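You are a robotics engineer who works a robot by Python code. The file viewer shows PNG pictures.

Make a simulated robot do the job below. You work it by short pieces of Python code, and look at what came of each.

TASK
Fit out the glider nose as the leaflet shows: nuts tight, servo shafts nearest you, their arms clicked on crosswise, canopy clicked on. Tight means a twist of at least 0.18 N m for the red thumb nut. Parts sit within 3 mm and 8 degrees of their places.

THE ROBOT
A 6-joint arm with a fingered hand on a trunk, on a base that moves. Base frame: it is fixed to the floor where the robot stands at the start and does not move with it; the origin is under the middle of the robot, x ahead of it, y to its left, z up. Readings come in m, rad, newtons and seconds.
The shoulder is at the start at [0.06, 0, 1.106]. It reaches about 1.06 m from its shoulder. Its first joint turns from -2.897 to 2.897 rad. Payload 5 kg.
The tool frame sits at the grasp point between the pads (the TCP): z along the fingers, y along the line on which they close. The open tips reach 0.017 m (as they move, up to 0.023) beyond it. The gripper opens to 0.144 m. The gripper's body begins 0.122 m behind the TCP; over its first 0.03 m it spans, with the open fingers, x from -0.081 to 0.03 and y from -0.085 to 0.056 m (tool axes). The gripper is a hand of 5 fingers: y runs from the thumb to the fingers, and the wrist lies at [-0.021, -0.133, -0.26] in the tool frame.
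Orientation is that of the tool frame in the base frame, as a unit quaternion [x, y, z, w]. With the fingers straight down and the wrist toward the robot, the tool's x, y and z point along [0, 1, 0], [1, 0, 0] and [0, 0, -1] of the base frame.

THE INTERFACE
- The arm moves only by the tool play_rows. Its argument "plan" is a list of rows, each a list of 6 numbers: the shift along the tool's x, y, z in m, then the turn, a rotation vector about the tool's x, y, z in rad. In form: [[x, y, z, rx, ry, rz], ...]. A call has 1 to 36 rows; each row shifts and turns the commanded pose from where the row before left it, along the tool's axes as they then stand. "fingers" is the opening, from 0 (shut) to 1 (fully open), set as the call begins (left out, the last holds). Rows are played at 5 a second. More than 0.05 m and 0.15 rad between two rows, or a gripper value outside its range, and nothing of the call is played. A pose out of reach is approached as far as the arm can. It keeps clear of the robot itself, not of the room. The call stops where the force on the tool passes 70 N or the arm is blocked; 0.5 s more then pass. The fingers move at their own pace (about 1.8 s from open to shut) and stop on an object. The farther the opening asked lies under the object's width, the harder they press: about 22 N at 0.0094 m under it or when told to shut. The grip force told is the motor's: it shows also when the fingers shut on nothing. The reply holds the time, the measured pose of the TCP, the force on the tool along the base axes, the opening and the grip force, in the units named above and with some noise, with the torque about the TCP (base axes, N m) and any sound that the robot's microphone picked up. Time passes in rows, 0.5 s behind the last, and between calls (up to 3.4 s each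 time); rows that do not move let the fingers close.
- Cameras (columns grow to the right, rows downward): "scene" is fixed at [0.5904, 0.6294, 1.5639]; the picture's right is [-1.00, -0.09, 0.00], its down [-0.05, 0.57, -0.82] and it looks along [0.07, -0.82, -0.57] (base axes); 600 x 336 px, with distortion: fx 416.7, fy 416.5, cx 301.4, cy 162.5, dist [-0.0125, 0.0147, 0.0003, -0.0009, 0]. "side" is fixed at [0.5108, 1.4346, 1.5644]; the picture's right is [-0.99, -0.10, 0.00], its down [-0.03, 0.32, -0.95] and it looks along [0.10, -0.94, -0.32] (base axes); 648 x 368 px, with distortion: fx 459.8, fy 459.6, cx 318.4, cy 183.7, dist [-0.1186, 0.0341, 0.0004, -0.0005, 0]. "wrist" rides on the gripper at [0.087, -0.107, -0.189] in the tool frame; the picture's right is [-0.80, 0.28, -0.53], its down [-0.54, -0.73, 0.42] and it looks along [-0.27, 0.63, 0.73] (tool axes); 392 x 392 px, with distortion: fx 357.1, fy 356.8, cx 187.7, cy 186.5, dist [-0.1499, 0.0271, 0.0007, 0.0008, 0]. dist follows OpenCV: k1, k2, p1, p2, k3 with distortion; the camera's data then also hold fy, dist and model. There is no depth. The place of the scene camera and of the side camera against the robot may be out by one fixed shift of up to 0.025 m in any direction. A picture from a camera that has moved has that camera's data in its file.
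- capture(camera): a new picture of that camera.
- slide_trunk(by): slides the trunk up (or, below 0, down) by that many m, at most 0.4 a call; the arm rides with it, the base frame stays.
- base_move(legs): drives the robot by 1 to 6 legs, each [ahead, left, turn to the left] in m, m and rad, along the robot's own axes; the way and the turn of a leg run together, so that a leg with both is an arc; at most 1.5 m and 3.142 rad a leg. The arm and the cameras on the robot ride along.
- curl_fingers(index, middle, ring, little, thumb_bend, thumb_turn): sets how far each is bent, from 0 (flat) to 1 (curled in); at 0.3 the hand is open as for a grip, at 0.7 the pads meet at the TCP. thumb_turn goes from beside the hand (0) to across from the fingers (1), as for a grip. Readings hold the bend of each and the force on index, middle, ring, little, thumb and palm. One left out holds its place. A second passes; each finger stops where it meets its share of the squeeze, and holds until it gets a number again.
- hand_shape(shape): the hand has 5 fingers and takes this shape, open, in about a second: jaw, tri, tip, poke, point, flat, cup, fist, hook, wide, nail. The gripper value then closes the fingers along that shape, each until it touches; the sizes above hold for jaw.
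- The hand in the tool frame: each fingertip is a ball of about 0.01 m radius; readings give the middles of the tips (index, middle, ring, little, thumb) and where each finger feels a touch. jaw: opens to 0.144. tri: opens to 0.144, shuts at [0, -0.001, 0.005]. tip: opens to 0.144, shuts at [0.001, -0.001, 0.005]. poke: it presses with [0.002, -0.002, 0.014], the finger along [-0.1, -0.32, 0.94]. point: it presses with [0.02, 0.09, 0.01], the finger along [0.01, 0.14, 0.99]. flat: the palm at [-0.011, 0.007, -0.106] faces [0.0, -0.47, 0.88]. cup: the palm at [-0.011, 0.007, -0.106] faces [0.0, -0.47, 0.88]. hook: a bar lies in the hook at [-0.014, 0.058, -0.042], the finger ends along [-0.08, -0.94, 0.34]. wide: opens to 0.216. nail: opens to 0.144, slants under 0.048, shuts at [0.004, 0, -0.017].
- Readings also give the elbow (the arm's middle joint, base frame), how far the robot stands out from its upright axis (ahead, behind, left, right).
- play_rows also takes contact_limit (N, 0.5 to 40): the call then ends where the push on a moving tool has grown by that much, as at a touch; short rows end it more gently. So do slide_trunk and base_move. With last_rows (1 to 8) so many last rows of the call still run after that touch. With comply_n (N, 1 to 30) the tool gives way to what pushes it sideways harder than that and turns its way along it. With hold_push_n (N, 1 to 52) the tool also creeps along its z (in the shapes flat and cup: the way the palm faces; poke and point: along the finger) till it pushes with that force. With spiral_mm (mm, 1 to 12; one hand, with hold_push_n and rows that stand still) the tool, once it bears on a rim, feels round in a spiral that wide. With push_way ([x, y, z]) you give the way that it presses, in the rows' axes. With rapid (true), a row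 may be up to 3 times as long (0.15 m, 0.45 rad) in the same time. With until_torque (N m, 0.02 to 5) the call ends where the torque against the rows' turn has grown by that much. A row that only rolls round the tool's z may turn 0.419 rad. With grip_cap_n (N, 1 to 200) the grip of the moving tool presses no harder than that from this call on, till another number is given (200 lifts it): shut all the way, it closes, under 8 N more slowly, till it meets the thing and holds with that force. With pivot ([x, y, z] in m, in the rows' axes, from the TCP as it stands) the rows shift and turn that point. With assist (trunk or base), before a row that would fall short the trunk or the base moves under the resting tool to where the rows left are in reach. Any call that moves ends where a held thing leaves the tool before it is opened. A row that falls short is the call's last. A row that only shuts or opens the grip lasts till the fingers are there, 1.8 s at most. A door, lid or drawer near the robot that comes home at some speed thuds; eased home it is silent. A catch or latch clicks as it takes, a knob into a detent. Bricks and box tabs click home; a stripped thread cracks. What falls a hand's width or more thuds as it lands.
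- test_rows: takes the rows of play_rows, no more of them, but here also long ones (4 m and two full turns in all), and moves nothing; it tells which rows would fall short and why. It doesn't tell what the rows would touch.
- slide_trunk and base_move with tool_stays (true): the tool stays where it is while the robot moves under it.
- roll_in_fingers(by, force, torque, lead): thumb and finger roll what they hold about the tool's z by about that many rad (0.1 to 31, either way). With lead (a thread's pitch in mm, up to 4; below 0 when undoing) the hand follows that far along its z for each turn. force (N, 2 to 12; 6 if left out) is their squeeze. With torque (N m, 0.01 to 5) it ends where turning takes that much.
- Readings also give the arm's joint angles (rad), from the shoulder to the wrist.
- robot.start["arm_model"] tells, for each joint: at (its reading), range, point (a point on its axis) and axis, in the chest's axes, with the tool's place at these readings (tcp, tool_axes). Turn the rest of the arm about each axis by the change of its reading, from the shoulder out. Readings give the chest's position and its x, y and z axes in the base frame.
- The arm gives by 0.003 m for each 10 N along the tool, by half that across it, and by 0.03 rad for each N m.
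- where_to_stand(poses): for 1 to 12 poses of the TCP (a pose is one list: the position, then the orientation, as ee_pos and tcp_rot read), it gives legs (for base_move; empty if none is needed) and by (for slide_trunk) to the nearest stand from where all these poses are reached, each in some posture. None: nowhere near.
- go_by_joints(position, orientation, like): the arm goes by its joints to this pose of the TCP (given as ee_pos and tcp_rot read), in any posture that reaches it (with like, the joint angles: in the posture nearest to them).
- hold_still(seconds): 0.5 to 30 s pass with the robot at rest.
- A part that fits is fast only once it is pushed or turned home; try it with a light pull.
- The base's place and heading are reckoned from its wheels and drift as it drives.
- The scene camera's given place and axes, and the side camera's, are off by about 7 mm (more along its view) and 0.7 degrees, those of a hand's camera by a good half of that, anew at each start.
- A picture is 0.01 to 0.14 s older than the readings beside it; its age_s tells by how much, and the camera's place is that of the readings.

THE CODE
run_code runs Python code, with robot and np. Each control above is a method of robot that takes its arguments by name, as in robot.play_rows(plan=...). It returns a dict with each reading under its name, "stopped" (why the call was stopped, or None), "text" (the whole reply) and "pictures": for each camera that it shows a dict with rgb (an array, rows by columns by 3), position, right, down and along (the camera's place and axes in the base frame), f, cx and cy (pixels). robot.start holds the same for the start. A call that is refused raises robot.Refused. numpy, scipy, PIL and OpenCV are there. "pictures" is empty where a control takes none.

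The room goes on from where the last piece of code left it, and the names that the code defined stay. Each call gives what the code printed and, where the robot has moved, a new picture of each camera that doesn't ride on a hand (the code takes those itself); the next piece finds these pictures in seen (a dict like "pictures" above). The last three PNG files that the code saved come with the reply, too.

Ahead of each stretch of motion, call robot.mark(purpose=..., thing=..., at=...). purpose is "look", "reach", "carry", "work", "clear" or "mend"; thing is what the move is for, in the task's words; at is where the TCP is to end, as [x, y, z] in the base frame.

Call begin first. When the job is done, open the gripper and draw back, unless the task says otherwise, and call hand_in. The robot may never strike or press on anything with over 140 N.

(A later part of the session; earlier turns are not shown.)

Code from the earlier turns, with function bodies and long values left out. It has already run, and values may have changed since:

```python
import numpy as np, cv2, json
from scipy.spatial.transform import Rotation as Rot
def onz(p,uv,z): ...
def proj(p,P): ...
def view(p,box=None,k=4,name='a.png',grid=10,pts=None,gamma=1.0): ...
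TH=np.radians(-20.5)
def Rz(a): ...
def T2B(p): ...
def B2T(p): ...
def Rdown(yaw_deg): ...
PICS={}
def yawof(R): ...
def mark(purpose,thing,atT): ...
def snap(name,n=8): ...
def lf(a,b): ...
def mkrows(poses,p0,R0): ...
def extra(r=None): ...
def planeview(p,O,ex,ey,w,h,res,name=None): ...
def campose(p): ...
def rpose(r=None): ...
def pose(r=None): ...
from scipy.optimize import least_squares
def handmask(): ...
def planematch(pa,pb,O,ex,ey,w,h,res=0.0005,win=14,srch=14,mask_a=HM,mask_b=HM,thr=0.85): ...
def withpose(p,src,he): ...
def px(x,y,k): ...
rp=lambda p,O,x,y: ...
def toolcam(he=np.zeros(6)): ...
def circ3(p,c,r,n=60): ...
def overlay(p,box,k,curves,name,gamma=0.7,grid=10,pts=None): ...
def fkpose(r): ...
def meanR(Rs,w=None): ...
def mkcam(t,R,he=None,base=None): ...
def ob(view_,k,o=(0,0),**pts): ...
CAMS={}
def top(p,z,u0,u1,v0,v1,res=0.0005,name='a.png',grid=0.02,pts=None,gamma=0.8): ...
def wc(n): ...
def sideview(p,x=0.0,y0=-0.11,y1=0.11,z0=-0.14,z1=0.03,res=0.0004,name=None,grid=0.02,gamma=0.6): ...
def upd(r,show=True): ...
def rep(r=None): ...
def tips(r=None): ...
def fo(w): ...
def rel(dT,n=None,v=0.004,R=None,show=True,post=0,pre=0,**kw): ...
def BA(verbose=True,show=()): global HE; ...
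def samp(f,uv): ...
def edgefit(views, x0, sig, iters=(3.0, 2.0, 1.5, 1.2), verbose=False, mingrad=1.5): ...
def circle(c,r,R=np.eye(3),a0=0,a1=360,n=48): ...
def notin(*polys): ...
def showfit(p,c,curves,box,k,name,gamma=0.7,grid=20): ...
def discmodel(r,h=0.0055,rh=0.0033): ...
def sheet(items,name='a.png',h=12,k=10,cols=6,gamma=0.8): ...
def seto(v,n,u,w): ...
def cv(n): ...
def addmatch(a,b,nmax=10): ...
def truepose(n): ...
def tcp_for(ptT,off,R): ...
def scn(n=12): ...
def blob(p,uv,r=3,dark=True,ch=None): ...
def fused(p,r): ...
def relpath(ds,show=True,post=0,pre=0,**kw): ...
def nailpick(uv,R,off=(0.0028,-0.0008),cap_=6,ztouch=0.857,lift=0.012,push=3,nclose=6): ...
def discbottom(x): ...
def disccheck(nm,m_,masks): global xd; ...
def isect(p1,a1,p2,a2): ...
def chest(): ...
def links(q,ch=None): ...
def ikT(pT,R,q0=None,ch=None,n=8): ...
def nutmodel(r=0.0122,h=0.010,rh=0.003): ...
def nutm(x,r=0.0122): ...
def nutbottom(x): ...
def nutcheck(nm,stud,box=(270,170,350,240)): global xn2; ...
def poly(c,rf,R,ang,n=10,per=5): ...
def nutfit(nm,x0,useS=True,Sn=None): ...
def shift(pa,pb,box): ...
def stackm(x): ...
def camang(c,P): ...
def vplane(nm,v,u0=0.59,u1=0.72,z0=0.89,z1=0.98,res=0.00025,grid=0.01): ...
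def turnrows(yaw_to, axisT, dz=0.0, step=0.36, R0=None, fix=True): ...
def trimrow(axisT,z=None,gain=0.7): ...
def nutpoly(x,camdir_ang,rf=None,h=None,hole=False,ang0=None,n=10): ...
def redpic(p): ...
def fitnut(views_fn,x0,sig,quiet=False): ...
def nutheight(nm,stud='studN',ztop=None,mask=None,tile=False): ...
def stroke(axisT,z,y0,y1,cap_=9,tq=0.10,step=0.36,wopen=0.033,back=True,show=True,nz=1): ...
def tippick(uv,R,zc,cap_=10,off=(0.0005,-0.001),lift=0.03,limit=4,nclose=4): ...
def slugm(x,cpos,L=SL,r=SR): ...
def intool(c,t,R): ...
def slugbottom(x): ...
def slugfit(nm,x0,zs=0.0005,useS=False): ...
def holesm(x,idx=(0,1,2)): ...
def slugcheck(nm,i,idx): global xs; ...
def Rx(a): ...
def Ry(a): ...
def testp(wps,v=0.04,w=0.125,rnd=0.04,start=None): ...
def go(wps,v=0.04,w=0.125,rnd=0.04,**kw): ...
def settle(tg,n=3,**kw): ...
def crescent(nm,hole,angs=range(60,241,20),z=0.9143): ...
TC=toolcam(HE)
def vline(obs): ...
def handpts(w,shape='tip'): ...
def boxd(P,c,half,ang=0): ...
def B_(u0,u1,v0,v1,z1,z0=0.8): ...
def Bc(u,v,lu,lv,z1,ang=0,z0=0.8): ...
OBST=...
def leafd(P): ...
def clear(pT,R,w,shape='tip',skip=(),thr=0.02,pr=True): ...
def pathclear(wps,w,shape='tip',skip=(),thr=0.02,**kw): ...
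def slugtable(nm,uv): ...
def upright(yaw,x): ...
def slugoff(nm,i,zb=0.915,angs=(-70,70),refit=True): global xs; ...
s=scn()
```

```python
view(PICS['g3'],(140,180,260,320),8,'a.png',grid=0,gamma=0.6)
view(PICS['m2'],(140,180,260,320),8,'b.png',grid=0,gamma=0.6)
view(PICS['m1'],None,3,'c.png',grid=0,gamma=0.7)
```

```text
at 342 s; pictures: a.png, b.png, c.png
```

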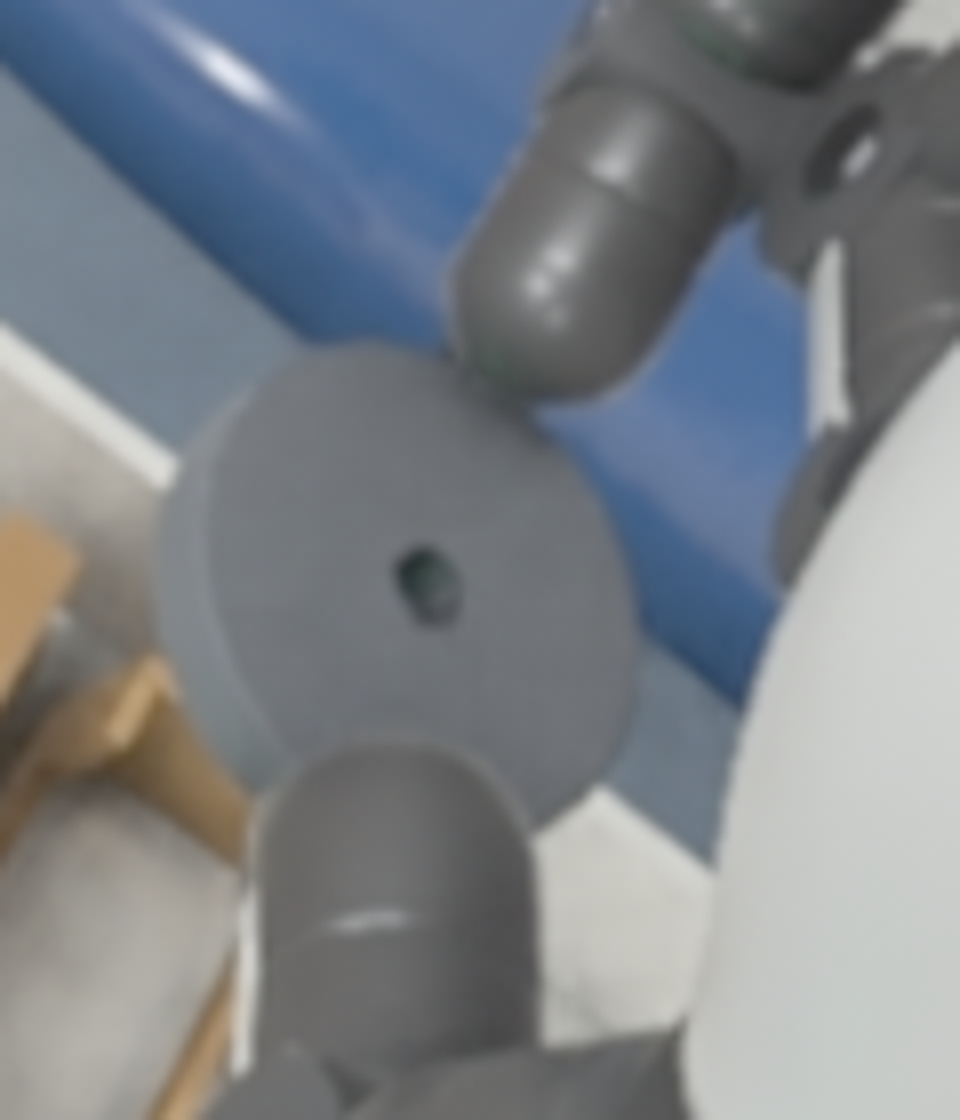

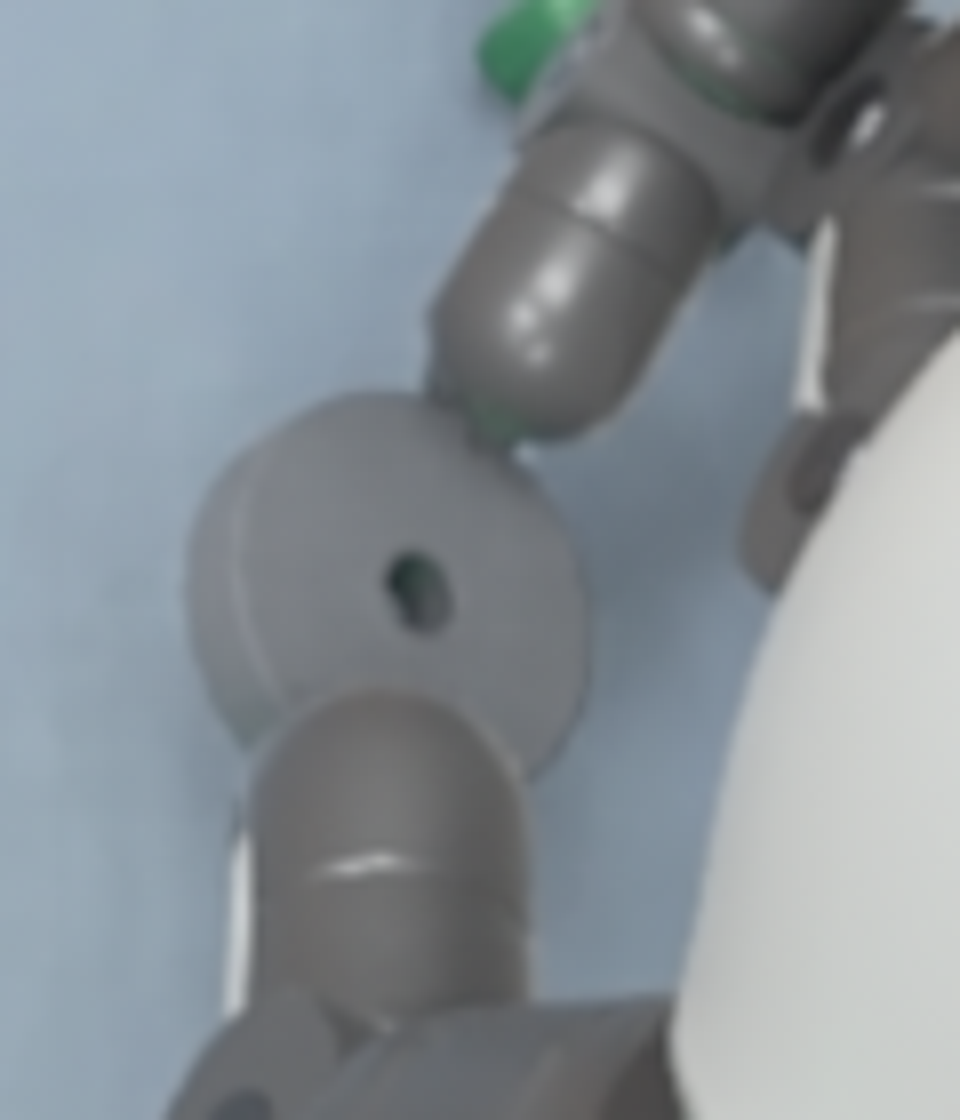

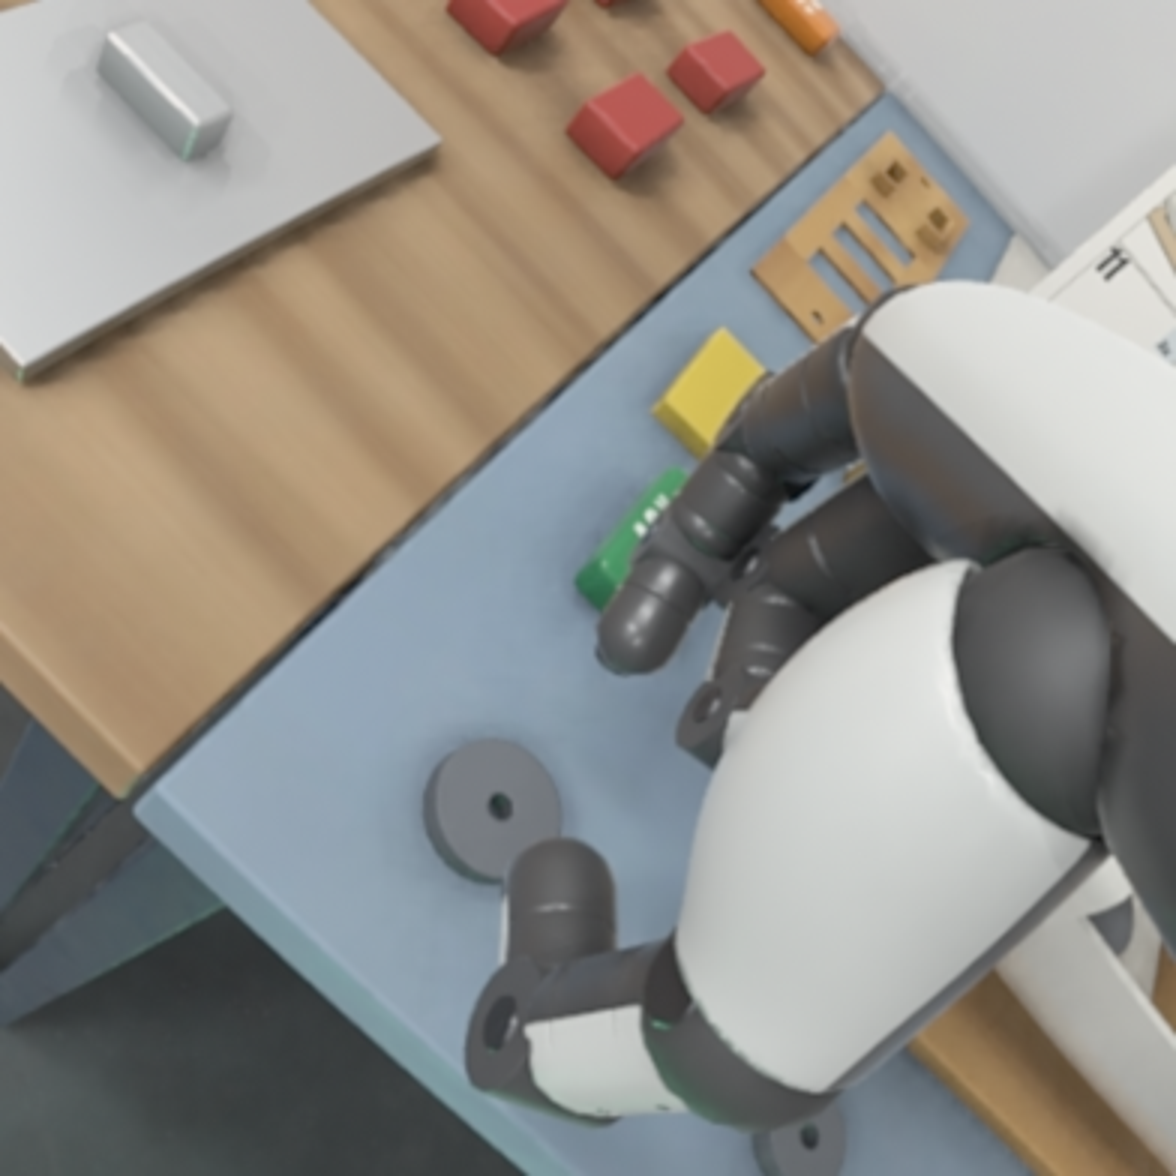

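```python
for n in ['g2','g3','g4','m2','m3','s2','s3']:
    r=PICS[n]['r'];f=np.array(r['fingertips']);print(n,r['shape'],r['grip_width'],r['gripper_force'],f[0],f[4])
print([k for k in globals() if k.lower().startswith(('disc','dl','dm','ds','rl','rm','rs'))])
# hole centre of disc M in m2 and rim points
h=px(420,592,8);h=(140+h[0],180+h[1])
for z in(-0.016,-0.014,-0.012,-0.010,-0.008):
    c=onz(TC,h,z);pts=[(140+px(x,y,8)[0],180+px(x,y,8)[1]) for x,y in[(238,520),(590,630),(400,392),(560,510),(265,660),(545,745)]]
    print(z,c,[round(float(np.linalg.norm(onz(TC,q,z)-c))*1000,1) for q in pts])
p=PICS['m1'];c=cv('m1');h=px(500,805,3);cc=onz(c,h,0.871);print(B2T(cc),[round(float(np.linalg.norm(onz(c,px(x,y,3),0.871)-cc))*1000,1) for x,y in[(561,805),(500,738),(545,760),(436,800)]])
```

```text
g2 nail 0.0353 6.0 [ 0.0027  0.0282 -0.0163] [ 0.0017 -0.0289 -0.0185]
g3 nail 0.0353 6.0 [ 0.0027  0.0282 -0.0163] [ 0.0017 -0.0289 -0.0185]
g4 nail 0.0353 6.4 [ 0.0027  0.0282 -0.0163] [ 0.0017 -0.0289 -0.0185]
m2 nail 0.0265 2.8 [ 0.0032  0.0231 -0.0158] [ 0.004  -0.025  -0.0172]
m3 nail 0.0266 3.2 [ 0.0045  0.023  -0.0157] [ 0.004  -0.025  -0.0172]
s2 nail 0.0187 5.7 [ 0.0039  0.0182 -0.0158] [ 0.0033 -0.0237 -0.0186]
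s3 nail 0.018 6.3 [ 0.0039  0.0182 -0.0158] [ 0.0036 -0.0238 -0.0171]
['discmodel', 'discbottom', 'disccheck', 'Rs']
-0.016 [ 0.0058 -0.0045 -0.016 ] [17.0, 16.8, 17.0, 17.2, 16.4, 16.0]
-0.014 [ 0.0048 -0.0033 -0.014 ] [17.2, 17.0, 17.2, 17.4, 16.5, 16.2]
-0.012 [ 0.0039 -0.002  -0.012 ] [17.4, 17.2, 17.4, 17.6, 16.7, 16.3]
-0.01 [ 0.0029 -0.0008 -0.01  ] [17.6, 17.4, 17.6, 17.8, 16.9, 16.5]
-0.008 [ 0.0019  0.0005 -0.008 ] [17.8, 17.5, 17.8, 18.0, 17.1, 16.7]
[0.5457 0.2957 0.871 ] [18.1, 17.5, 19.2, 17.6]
at 342 s; pictures: none, as the robot has not moved
```

```python
RB=Rdown(0)@Ry(-0.33)
print(B2T(RB[:,2]),B2T(RB[:,0]))
bat=np.array([0.6485,0.3035,0.879])
# ball-centre midpoint (closed) over the battery's middle, 6.5 mm above its top
tB=tcp_for(bat+[0,0.001,0.0065],[0.003,-0.0005,-0.017],RB);print(tB)
# true nose shape from the scene picture
OBST['nose1']=(np.array([0.656,0.232,0.914]),np.array([0.026,0.006,0.024]),0)
OBST['nose2']=(np.array([0.656,0.244,0.9135]),np.array([0.018,0.006,0.017]),0)
OBST['nose3']=(np.array([0.656,0.2535,0.9135]),np.array([0.009,0.0035,0.009]),0)
clear(tB,RB,0.059,'nail');clear(tB,RB,0.048,'nail')
wps=[([0.655,0.18,1.0],RB),(tB+[0,0.004,0.10],RB)]
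print(testp(wps));pathclear(wps,0.02,'tip',thr=0.04)
s=scn()
overlay(s,(240,200,340,300),10,[proj(s,T2B(p)) for p in [[0.655,0.257,0.9135],[0.656,0.244,0.9305],[0.656,0.232,0.938],[0.638,0.244,0.9135],[0.674,0.244,0.9135],[0.630,0.232,0.9135],[0.682,0.232,0.9135]]],'a.png',0.9)
```

```text
[-0.    -0.324 -0.946] [ 0.     0.946 -0.324]
[0.649  0.2962 0.8704]
  clear: [(7, 'nose2', 'curl'), (8, 'nose3', 'curl'), (10, 'foam', 'idx1'), (11, 'nose1', 'curl'), (12, 'table', 'idx1'), (18, 'hoodN', 'curl')]
  clear: [(7, 'nose2', 'curl'), (8, 'nose3', 'curl'), (11, 'nose1', 'curl'), (12, 'foam', 'idx1'), (12, 'table', 'idx1'), (18, 'hoodN', 'curl')]
(True, 'every row is in reach\n')
  path clear: [(23, 'hoodN', 'idx1'), (32, 'nose1', 'idx1'), (36, 'nose2', 'idx1')]
at 342 s; pictures: scene, side, a.png
```

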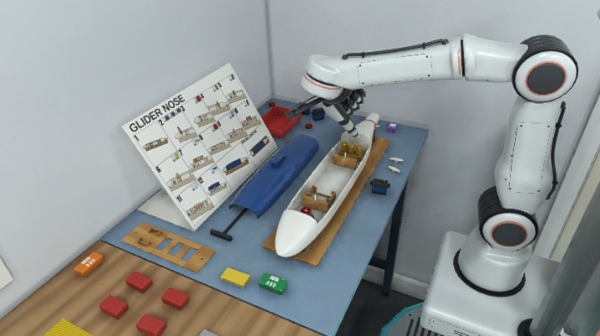

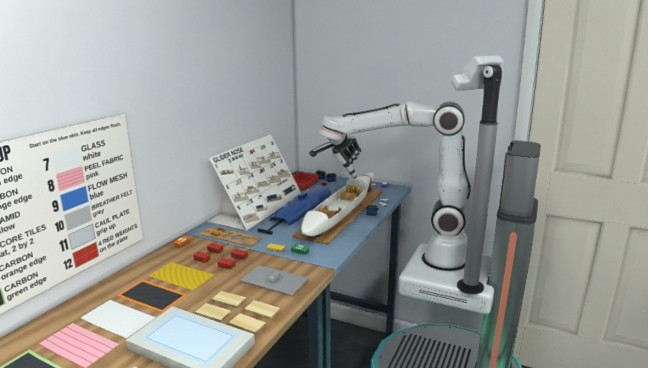

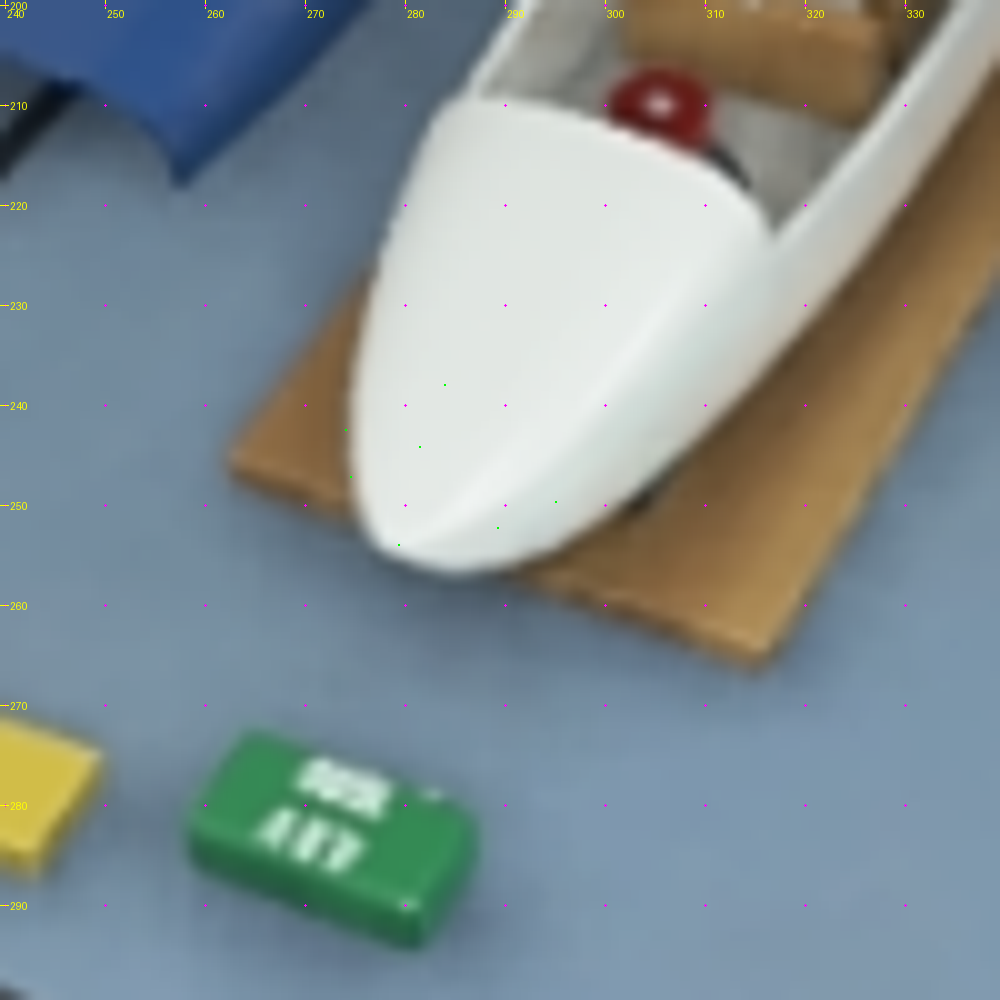

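```python
RB=Rdown(0)@Ry(-0.31)
tB=tcp_for(bat+[0,0.001,0.0065],[0.003,-0.0005,-0.017],RB)
mark('reach','green battery',tB)
go([([0.655,0.18,1.003],RB),(tB+[0,0.006,0.085],RB)])
r=upd(robot.hand_shape(shape='nail'))
go([(tB+[0,0.002,0.030],RB)],v=0.012,fingers=fo(0.059),post=1);tips()
p=snap('e1');view(p,None,3,'a.png',grid=20,gamma=0.8)
```

```text
t345.8 T [0.654  0.3017 0.9561] yaw -0.5 z [-0.006 -0.303] F [ 0.4 -0.6  0. ] Tq [0.01 0.   0.02] w 0.0195 gf 0.1 ff [0.1, 0.0, 0.1, 0.0, 0.0, 0.0] 
t346.7 T [0.6539 0.3019 0.9562] yaw -0.5 z [-0.005 -0.303] F [-0.6  1.  -0.6] Tq [0.01 0.01 0.01] w 0.1348 gf 0.1 ff [0.1, 0.0, 0.1, 0.1, 0.0, 0.0] 
t348.7 T [0.6474 0.299  0.8982] yaw 0.0 z [-0.003 -0.306] F [ 0.3 -0.6  0.2] Tq [-0.02  0.02  0.01] w 0.0551 gf 0.0 ff [0.1, 0.1, 0.0, 0.0, 0.0, 0.0] 
tips [-0.0002, 0.0387, -0.0071] [0.001, -0.0398, -0.0089] mid [-0.0114, -0.0051, -0.0678]
at 349 s; pictures: scene, side, a.png
```

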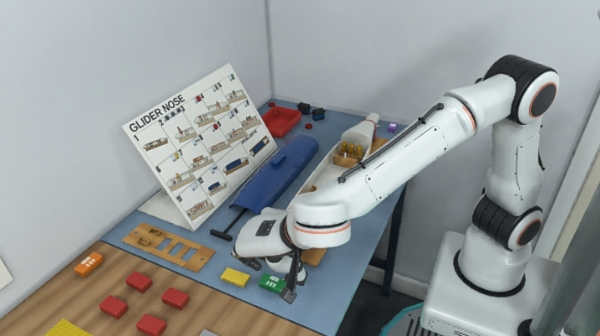

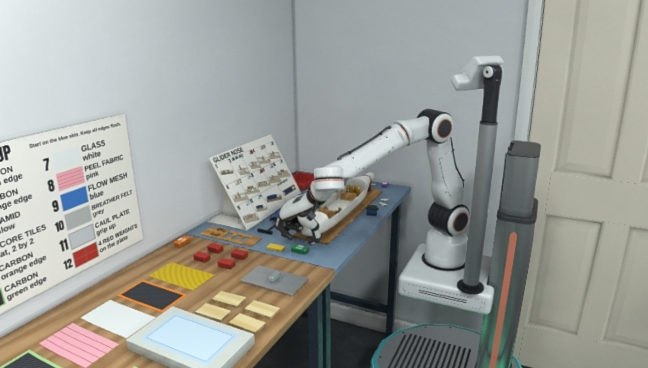

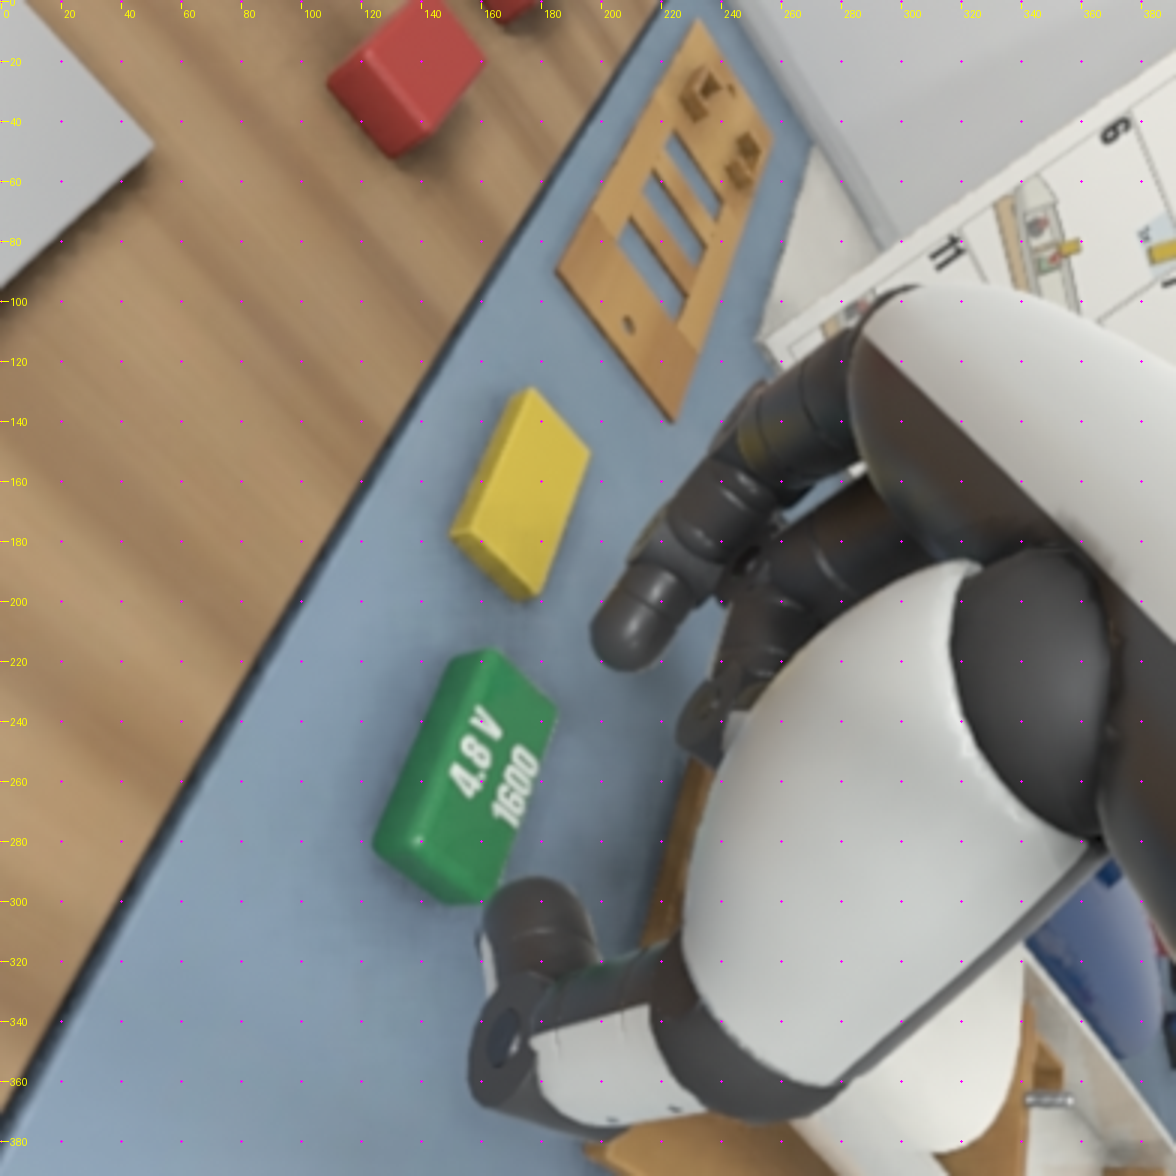

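```python
import itertools
def boxedges(c,R,half,r,cp,which='sil',n=8,sel=None):
    h=np.array(half)-r;out=[];keys=[]
    loc=(np.array(cp)-c)@R
    for ax in range(3):
        a,b=[i for i in range(3) if i!=ax]
        for sa in(-1,1):
            for sb in(-1,1):
                va=sa*loc[a]>h[a];vb=sb*loc[b]>h[b];key=(ax,sa,sb)
                use=(va!=vb) or (which=='vis' and va and vb)
                if sel is not None: use=key in sel
                if not use: continue
                P=np.zeros((n,3));P[:,ax]=np.linspace(-0.85,0.85,n)*h[ax];P[:,a]=sa*h[a];P[:,b]=sb*h[b]
                e=np.zeros(3);e[ax]=1;o=np.zeros(3);o[a]=sa;o[b]=sb
                if va and vb: nn=o/np.sqrt(2)
                else:
                    nn=np.cross(e,P[0]-loc);nn/=np.linalg.norm(nn);nn*=np.sign(nn@o)
                out.append(c+(P+r*nn)@R.T);keys.append(key)
    return out,keys
def boxview(p,c,fn,x0,which='sil',mask=None,drop=(),n=8):
    keys=[k for k in boxedges(*fn(x0),c['position'],which)[1] if k not in drop]
    return (p,c,lambda x:boxedges(*fn(x),c['position'],which,n,sel=keys)[0],mask)
def ontable(x): return T2B([x[0],x[1],0.863+x[5]/2]),Rz(TH+x[2]),[x[3]/2,x[4]/2,x[5]/2],x[6]
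S=CAMS['S']
x0=np.array([0.6485,0.3035,0,0.057,0.030,0.016,0.003])
V=[boxview(PICS['e1'],cv('e1'),ontable,x0,mask=notin([[(158,300),(165,292),(200,285),(200,330),(158,330)]]) if False else (lambda uv:~((uv[:,0]>158)&(uv[:,1]>290))),n=14),boxview(s,s,ontable,x0,n=10)]
xb,_=edgefit(V,x0,[0.003,0.003,0.1,0.002,0.002,0.002,0.001],iters=(4.,3.,2.,1.5),verbose=True)
showfit(PICS['e1'],cv('e1'),V[0][2](xb),(110,120,210,310),6,'a.png')
showfit(s,s,V[1][2](xb),(250,265,295,300),16,'b.png')
x0=np.array([0.733,0.320,0.03,0.056,0.029,0.009,0.0007])
V=[boxview(PICS['e1'],cv('e1'),ontable,x0,'vis',n=14),boxview(s,s,ontable,x0,'vis',n=10)]
xf,_=edgefit(V,x0,[0.003,0.003,0.1,0.002,0.002,0.002,0.0003],iters=(3.,2.,1.5),verbose=True)
showfit(PICS['e1'],cv('e1'),V[0][2](xf),(140,120,210,210),10,'c.png')
```

```text
fit [0.6484 0.304  0.009  0.0569 0.029  0.0167 0.0031] sd [0.0001 0.0002 0.0051 0.0004 0.0005 0.0005 0.0009] n 141 med px 0.10519411918309618
fit [0.7331 0.3204 0.0409 0.0578 0.0293 0.0091 0.0007] sd [0.0002 0.0001 0.0027 0.0002 0.0002 0.0002 0.0003] n 201 med px 0.18664471210089625
at 349 s; pictures: a.png, b.png, c.png
```

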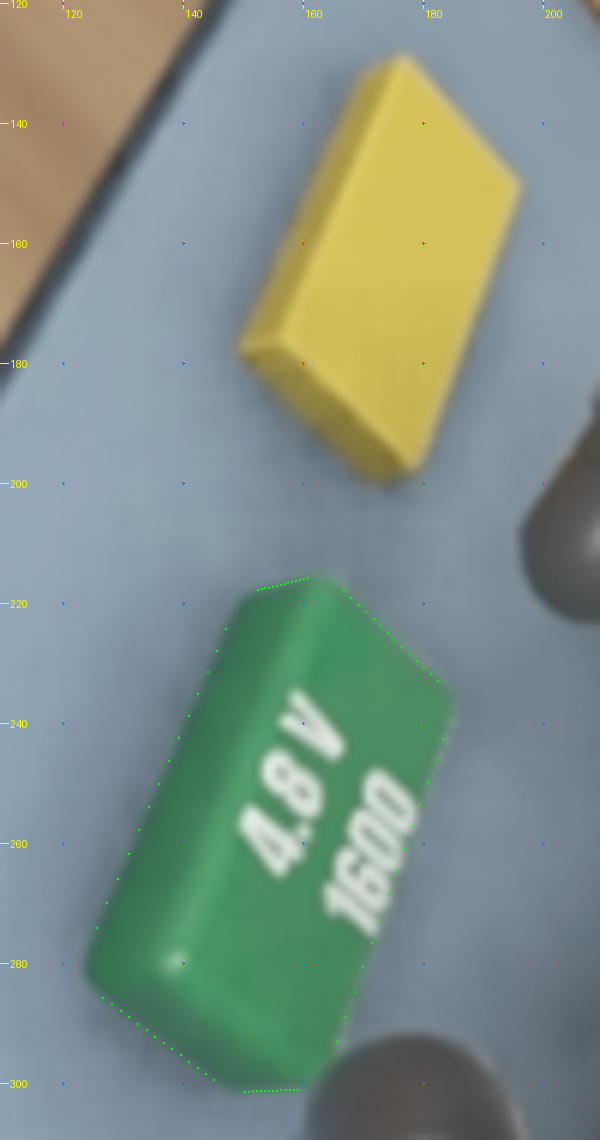

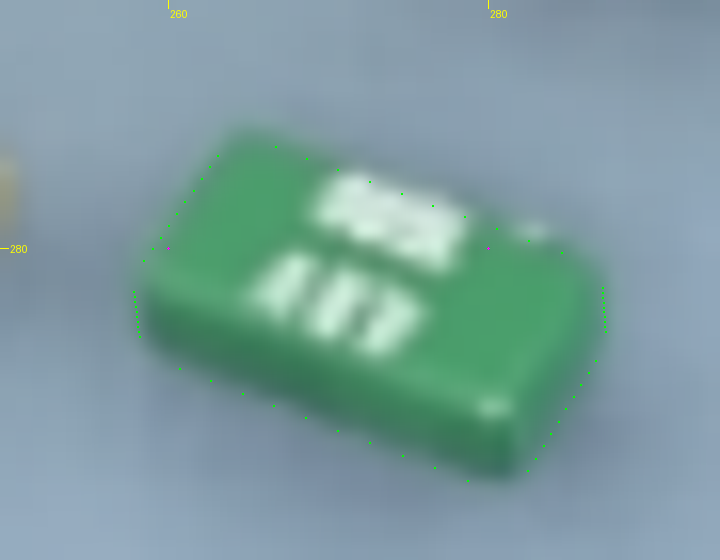

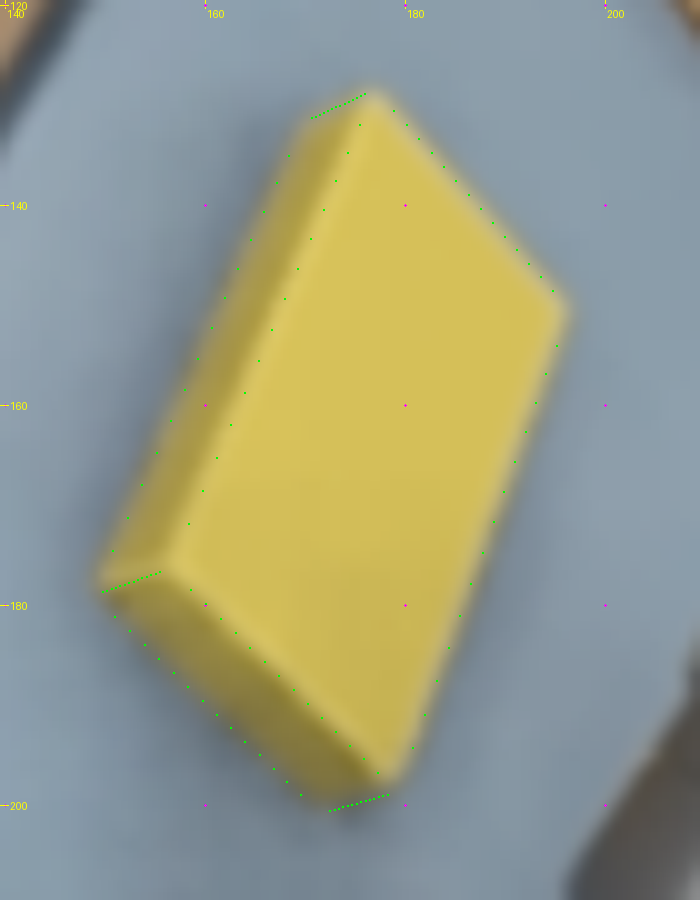

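```python
bat=np.array([xb[0],xb[1],0.863+xb[5]])
RB=Rdown(0.5)@Ry(-0.31)
tB=tcp_for(bat+[0,0.0012,0.006],[0.003,-0.0005,-0.017],RB);print(tB)
go([(tB+[0,0,0.016],RB)],v=0.008,fingers=fo(0.063),post=1);tips()
r=settle(tB,5,contact_limit=3);tips()
p=snap('e2');view(p,(130,170,270,350),6,'a.png',grid=20,gamma=0.8)
V=[boxview(p,cv('e2'),ontable,xb,mask=lambda uv:uv[:,1]<285,n=14)]
x2,_=edgefit(V,xb,[0.003,0.003,0.03,1e-5,1e-5,1e-5,1e-5],iters=(3.,2.,1.5),verbose=True)
showfit(p,cv('e2'),V[0][2](x2),(130,170,270,350),6,'a.png')
pp,RR=pose();f=np.array(r['fingertips']);print(B2T(pp+RR@f[0]),B2T(pp+RR@f[4]))
```

```text
[0.649  0.2971 0.8704]
t349.9 T [0.6506 0.2972 0.8854] yaw 0.4 z [ 0.005 -0.304] F [0.4 0.4 0.4] Tq [ 0.01 -0.03 -0.03] w 0.0628 gf 0.0 ff [0.0, 0.0, 0.0, 0.0, 0.0, 0.0] 
tips [-0.0003, 0.042, -0.0022] [0.0005, -0.042, -0.0042] mid [-0.0114, -0.0051, -0.0678]
t351.4 T [0.6474 0.2974 0.8711] yaw 0.5 z [ 0.005 -0.303] F [ 0.6 -0.2  1. ] Tq [-0.    0.03  0.06] w 0.0628 gf 0.0 ff [0.1, 0.0, 0.0, 0.0, 1.3, 0.0] 
    ['touch: [-, -, -, -, [0.0077, -0.0433, 0.0091]]']
tips [-0.0003, 0.042, -0.0022] [0.0005, -0.042, -0.0042] mid [-0.0114, -0.0051, -0.0678]
fit [ 0.6485  0.3036 -0.0025  0.0569  0.029   0.0167  0.0031] sd [0.0001 0.0001 0.0052 0.     0.     0.     0.    ] n 57 med px 0.2613276570456686
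[0.6894 0.2982 0.8734] [0.6054 0.2988 0.8749]
at 351 s; pictures: scene, side, a.png
```

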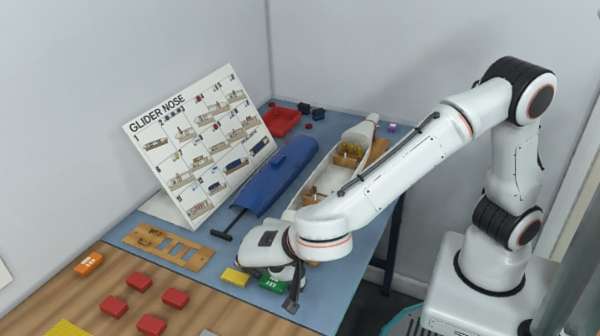

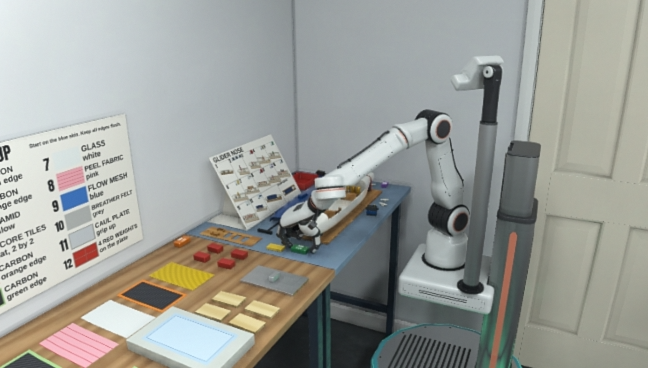

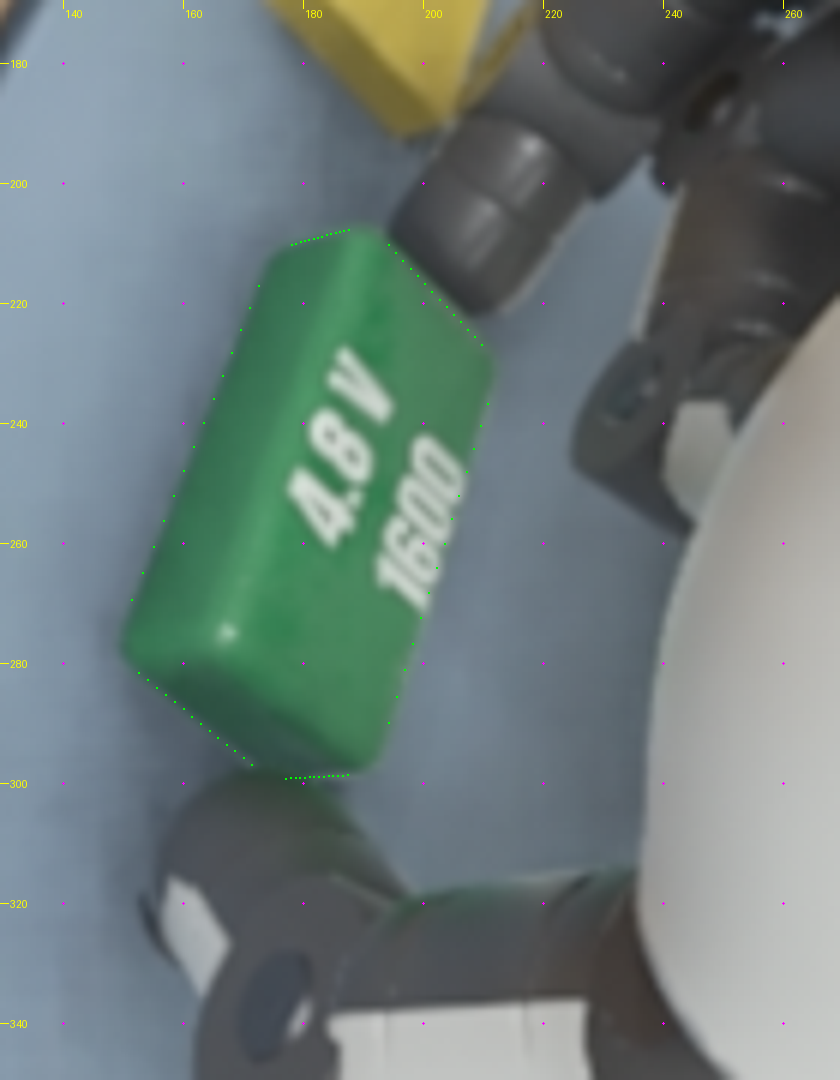

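```python
r=upd(robot.play_rows(plan=[[0.]*6]*6,fingers=0.0,grip_cap_n=7));tips()
mark('carry','green battery',[0.657,0.027,0.925])
r=relpath([[0,0,0.002],[0,0,0.003],[0,0,0.004]]);tips()
p=snap('e3')
BH=[xb[3]/2,xb[4]/2,xb[5]/2]
def freebox(half,r,R0):
    return lambda x:(np.array(x[:3]),R0@Rot.from_rotvec(x[3:6]).as_matrix(),half,r)
pp,RR=pose()
RB0=RR.T@Rz(TH)     # table axes in the tool frame
c0=RR.T@(T2B([xb[0],xb[1],0.863+xb[5]/2+0.009])-pp)
fb=freebox(BH,0.003,RB0);x0=np.r_[c0,0,0,0];print(c0)
V=[boxview(p,TC,fb,x0,n=14)]
showfit(p,TC,V[0][2](x0),(130,170,270,350),6,'a.png')
```

```text
t353.7 T [0.648  0.2977 0.8711] yaw 0.5 z [ 0.005 -0.304] F [0.6 0.  0.3] Tq [-0.02 -0.03 -0.01] w 0.0549 gf 7.1 ff [5.6, 0.0, 0.0, 0.0, 5.6, 0.0] 
    ['mean force: [0.06, -0.08, 0.06]', 'touch: [[0.0011, 0.0288, -0.0095], -, -, -, [0.001, -0.0293, -0.0098]]']
tips [0.0006, 0.037, -0.0104] [0.0008, -0.0369, -0.0107] mid [-0.0116, -0.0029, -0.0839]
t354.6 T [0.6477 0.2966 0.88  ] yaw 0.4 z [ 0.005 -0.303] F [ 0.2  0.6 -1.1] Tq [-0.   -0.02  0.02] w 0.0549 gf 7.5 ff [5.5, 0.0, 0.0, 0.0, 5.4, 0.0] 
    ['touch: [[0.0011, 0.029, -0.0103], -, -, -, [0.0013, -0.0297, -0.0098]]']
tips [0.0006, 0.037, -0.0104] [0.0008, -0.0369, -0.0107] mid [-0.0116, -0.0029, -0.0839]
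[ 0.0069  0.0008 -0.0025]
at 355 s; pictures: scene, side, a.png
```

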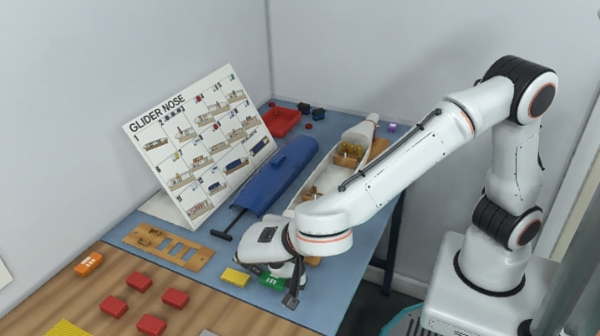

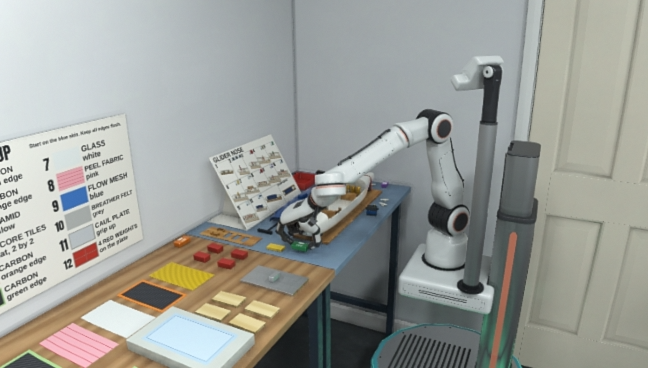

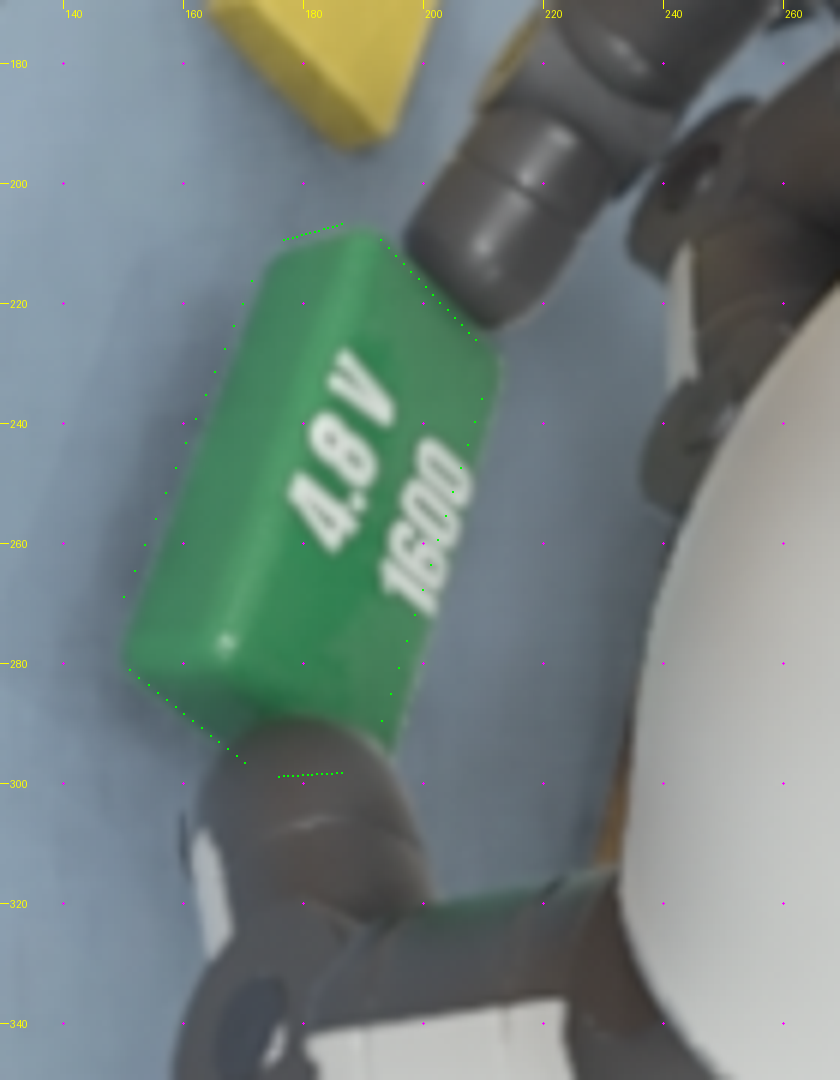

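```python
def texfit(pref,cref,poseref,pts,p,c,fn,x0,sig,extra=None):
    # pts: points in the thing's own frame; compare the look in the reference picture with the look now
    g=lambda q:cv2.GaussianBlur(q['rgbf'],(0,0),0.5)
    A=samp(g(pref),proj(cref,poseref[0]+pts@poseref[1].T)).mean(-1);A=(A-A.mean())/A.std();G=g(p)
    def res(x):
        cc,R,_,_=fn(x);B=samp(G,proj(c,cc+pts@R.T)).mean(-1);B=(B-B.mean())/B.std()
        o=[(A-B)/0.15/3,(x-x0)/sig]
        if extra is not None: o.append(extra(x))
        return np.concatenate(o)
    s=least_squares(res,x0,x_scale=sig,diff_step=None);sd=np.sqrt(np.diag(np.linalg.inv(s.jac.T@s.jac)));return s.x,sd,np.sqrt(np.mean(s.fun[:len(A)]**2))*0.45
def edgeres(views,tg):
    def f(y):
        o=np.concatenate([(((proj(c,np.vstack(model(y)))-t)*n).sum(1))[ok]/0.4 for (p,c,model,mk),(t,n,ok) in zip(views,tg)]);return o*np.sqrt(np.log1p(o*o)/(o*o+1e-12))
    return f
U,W=np.meshgrid(np.arange(-0.015,0.0151,0.0006),np.arange(-0.0115,0.0116,0.0006));BTX=np.c_[U.ravel(),W.ravel(),np.full(U.size,BH[2])]
BREF=(PICS['e2'],cv('e2'),ontable(x2)[:2])
thumbmask=lambda uv:~((uv[:,0]>160)&(uv[:,1]>287))&~((uv[:,0]>195)&(uv[:,1]<226))
def batfit(nm,x0,mask=thumbmask,drop=()):
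    p=PICS[nm];sig=np.array([.002,.002,.002,.1,.1,.1]);V=[boxview(p,TC,fb,x0,mask=mask,n=16,drop=drop)]
    x,tg=edgefit(V,x0,sig,iters=(3.,2.,1.5),verbose=True)
    y,sd,rms=texfit(*BREF,BTX,p,TC,fb,x,sig,edgeres(V,tg));print('with text',y,sd,rms);return y,V
xh,V=batfit('e3',x0)
showfit(PICS['e3'],TC,V[0][2](xh),(130,170,270,350),6,'a.png')
top('g4',0.920,0.60,0.71,-0.01,0.09,0.00012,'b.png',0.01,gamma=0.6)
top('d6',0.920,0.60,0.71,-0.01,0.09,0.00012,'c.png',0.01,gamma=0.6)
```

```text
fit [ 0.0054  0.0002 -0.003  -0.0165 -0.0001  0.0173] sd [0.0004 0.0006 0.0009 0.0204 0.0111 0.0092] n 51 med px 0.10494092124297814
with text [ 0.0058 -0.0002 -0.0039 -0.033  -0.0004  0.0009] [0.0001 0.0002 0.0002 0.0015 0.0013 0.0014] 0.10977955485918252
at 355 s; pictures: a.png, b.png, c.png
```

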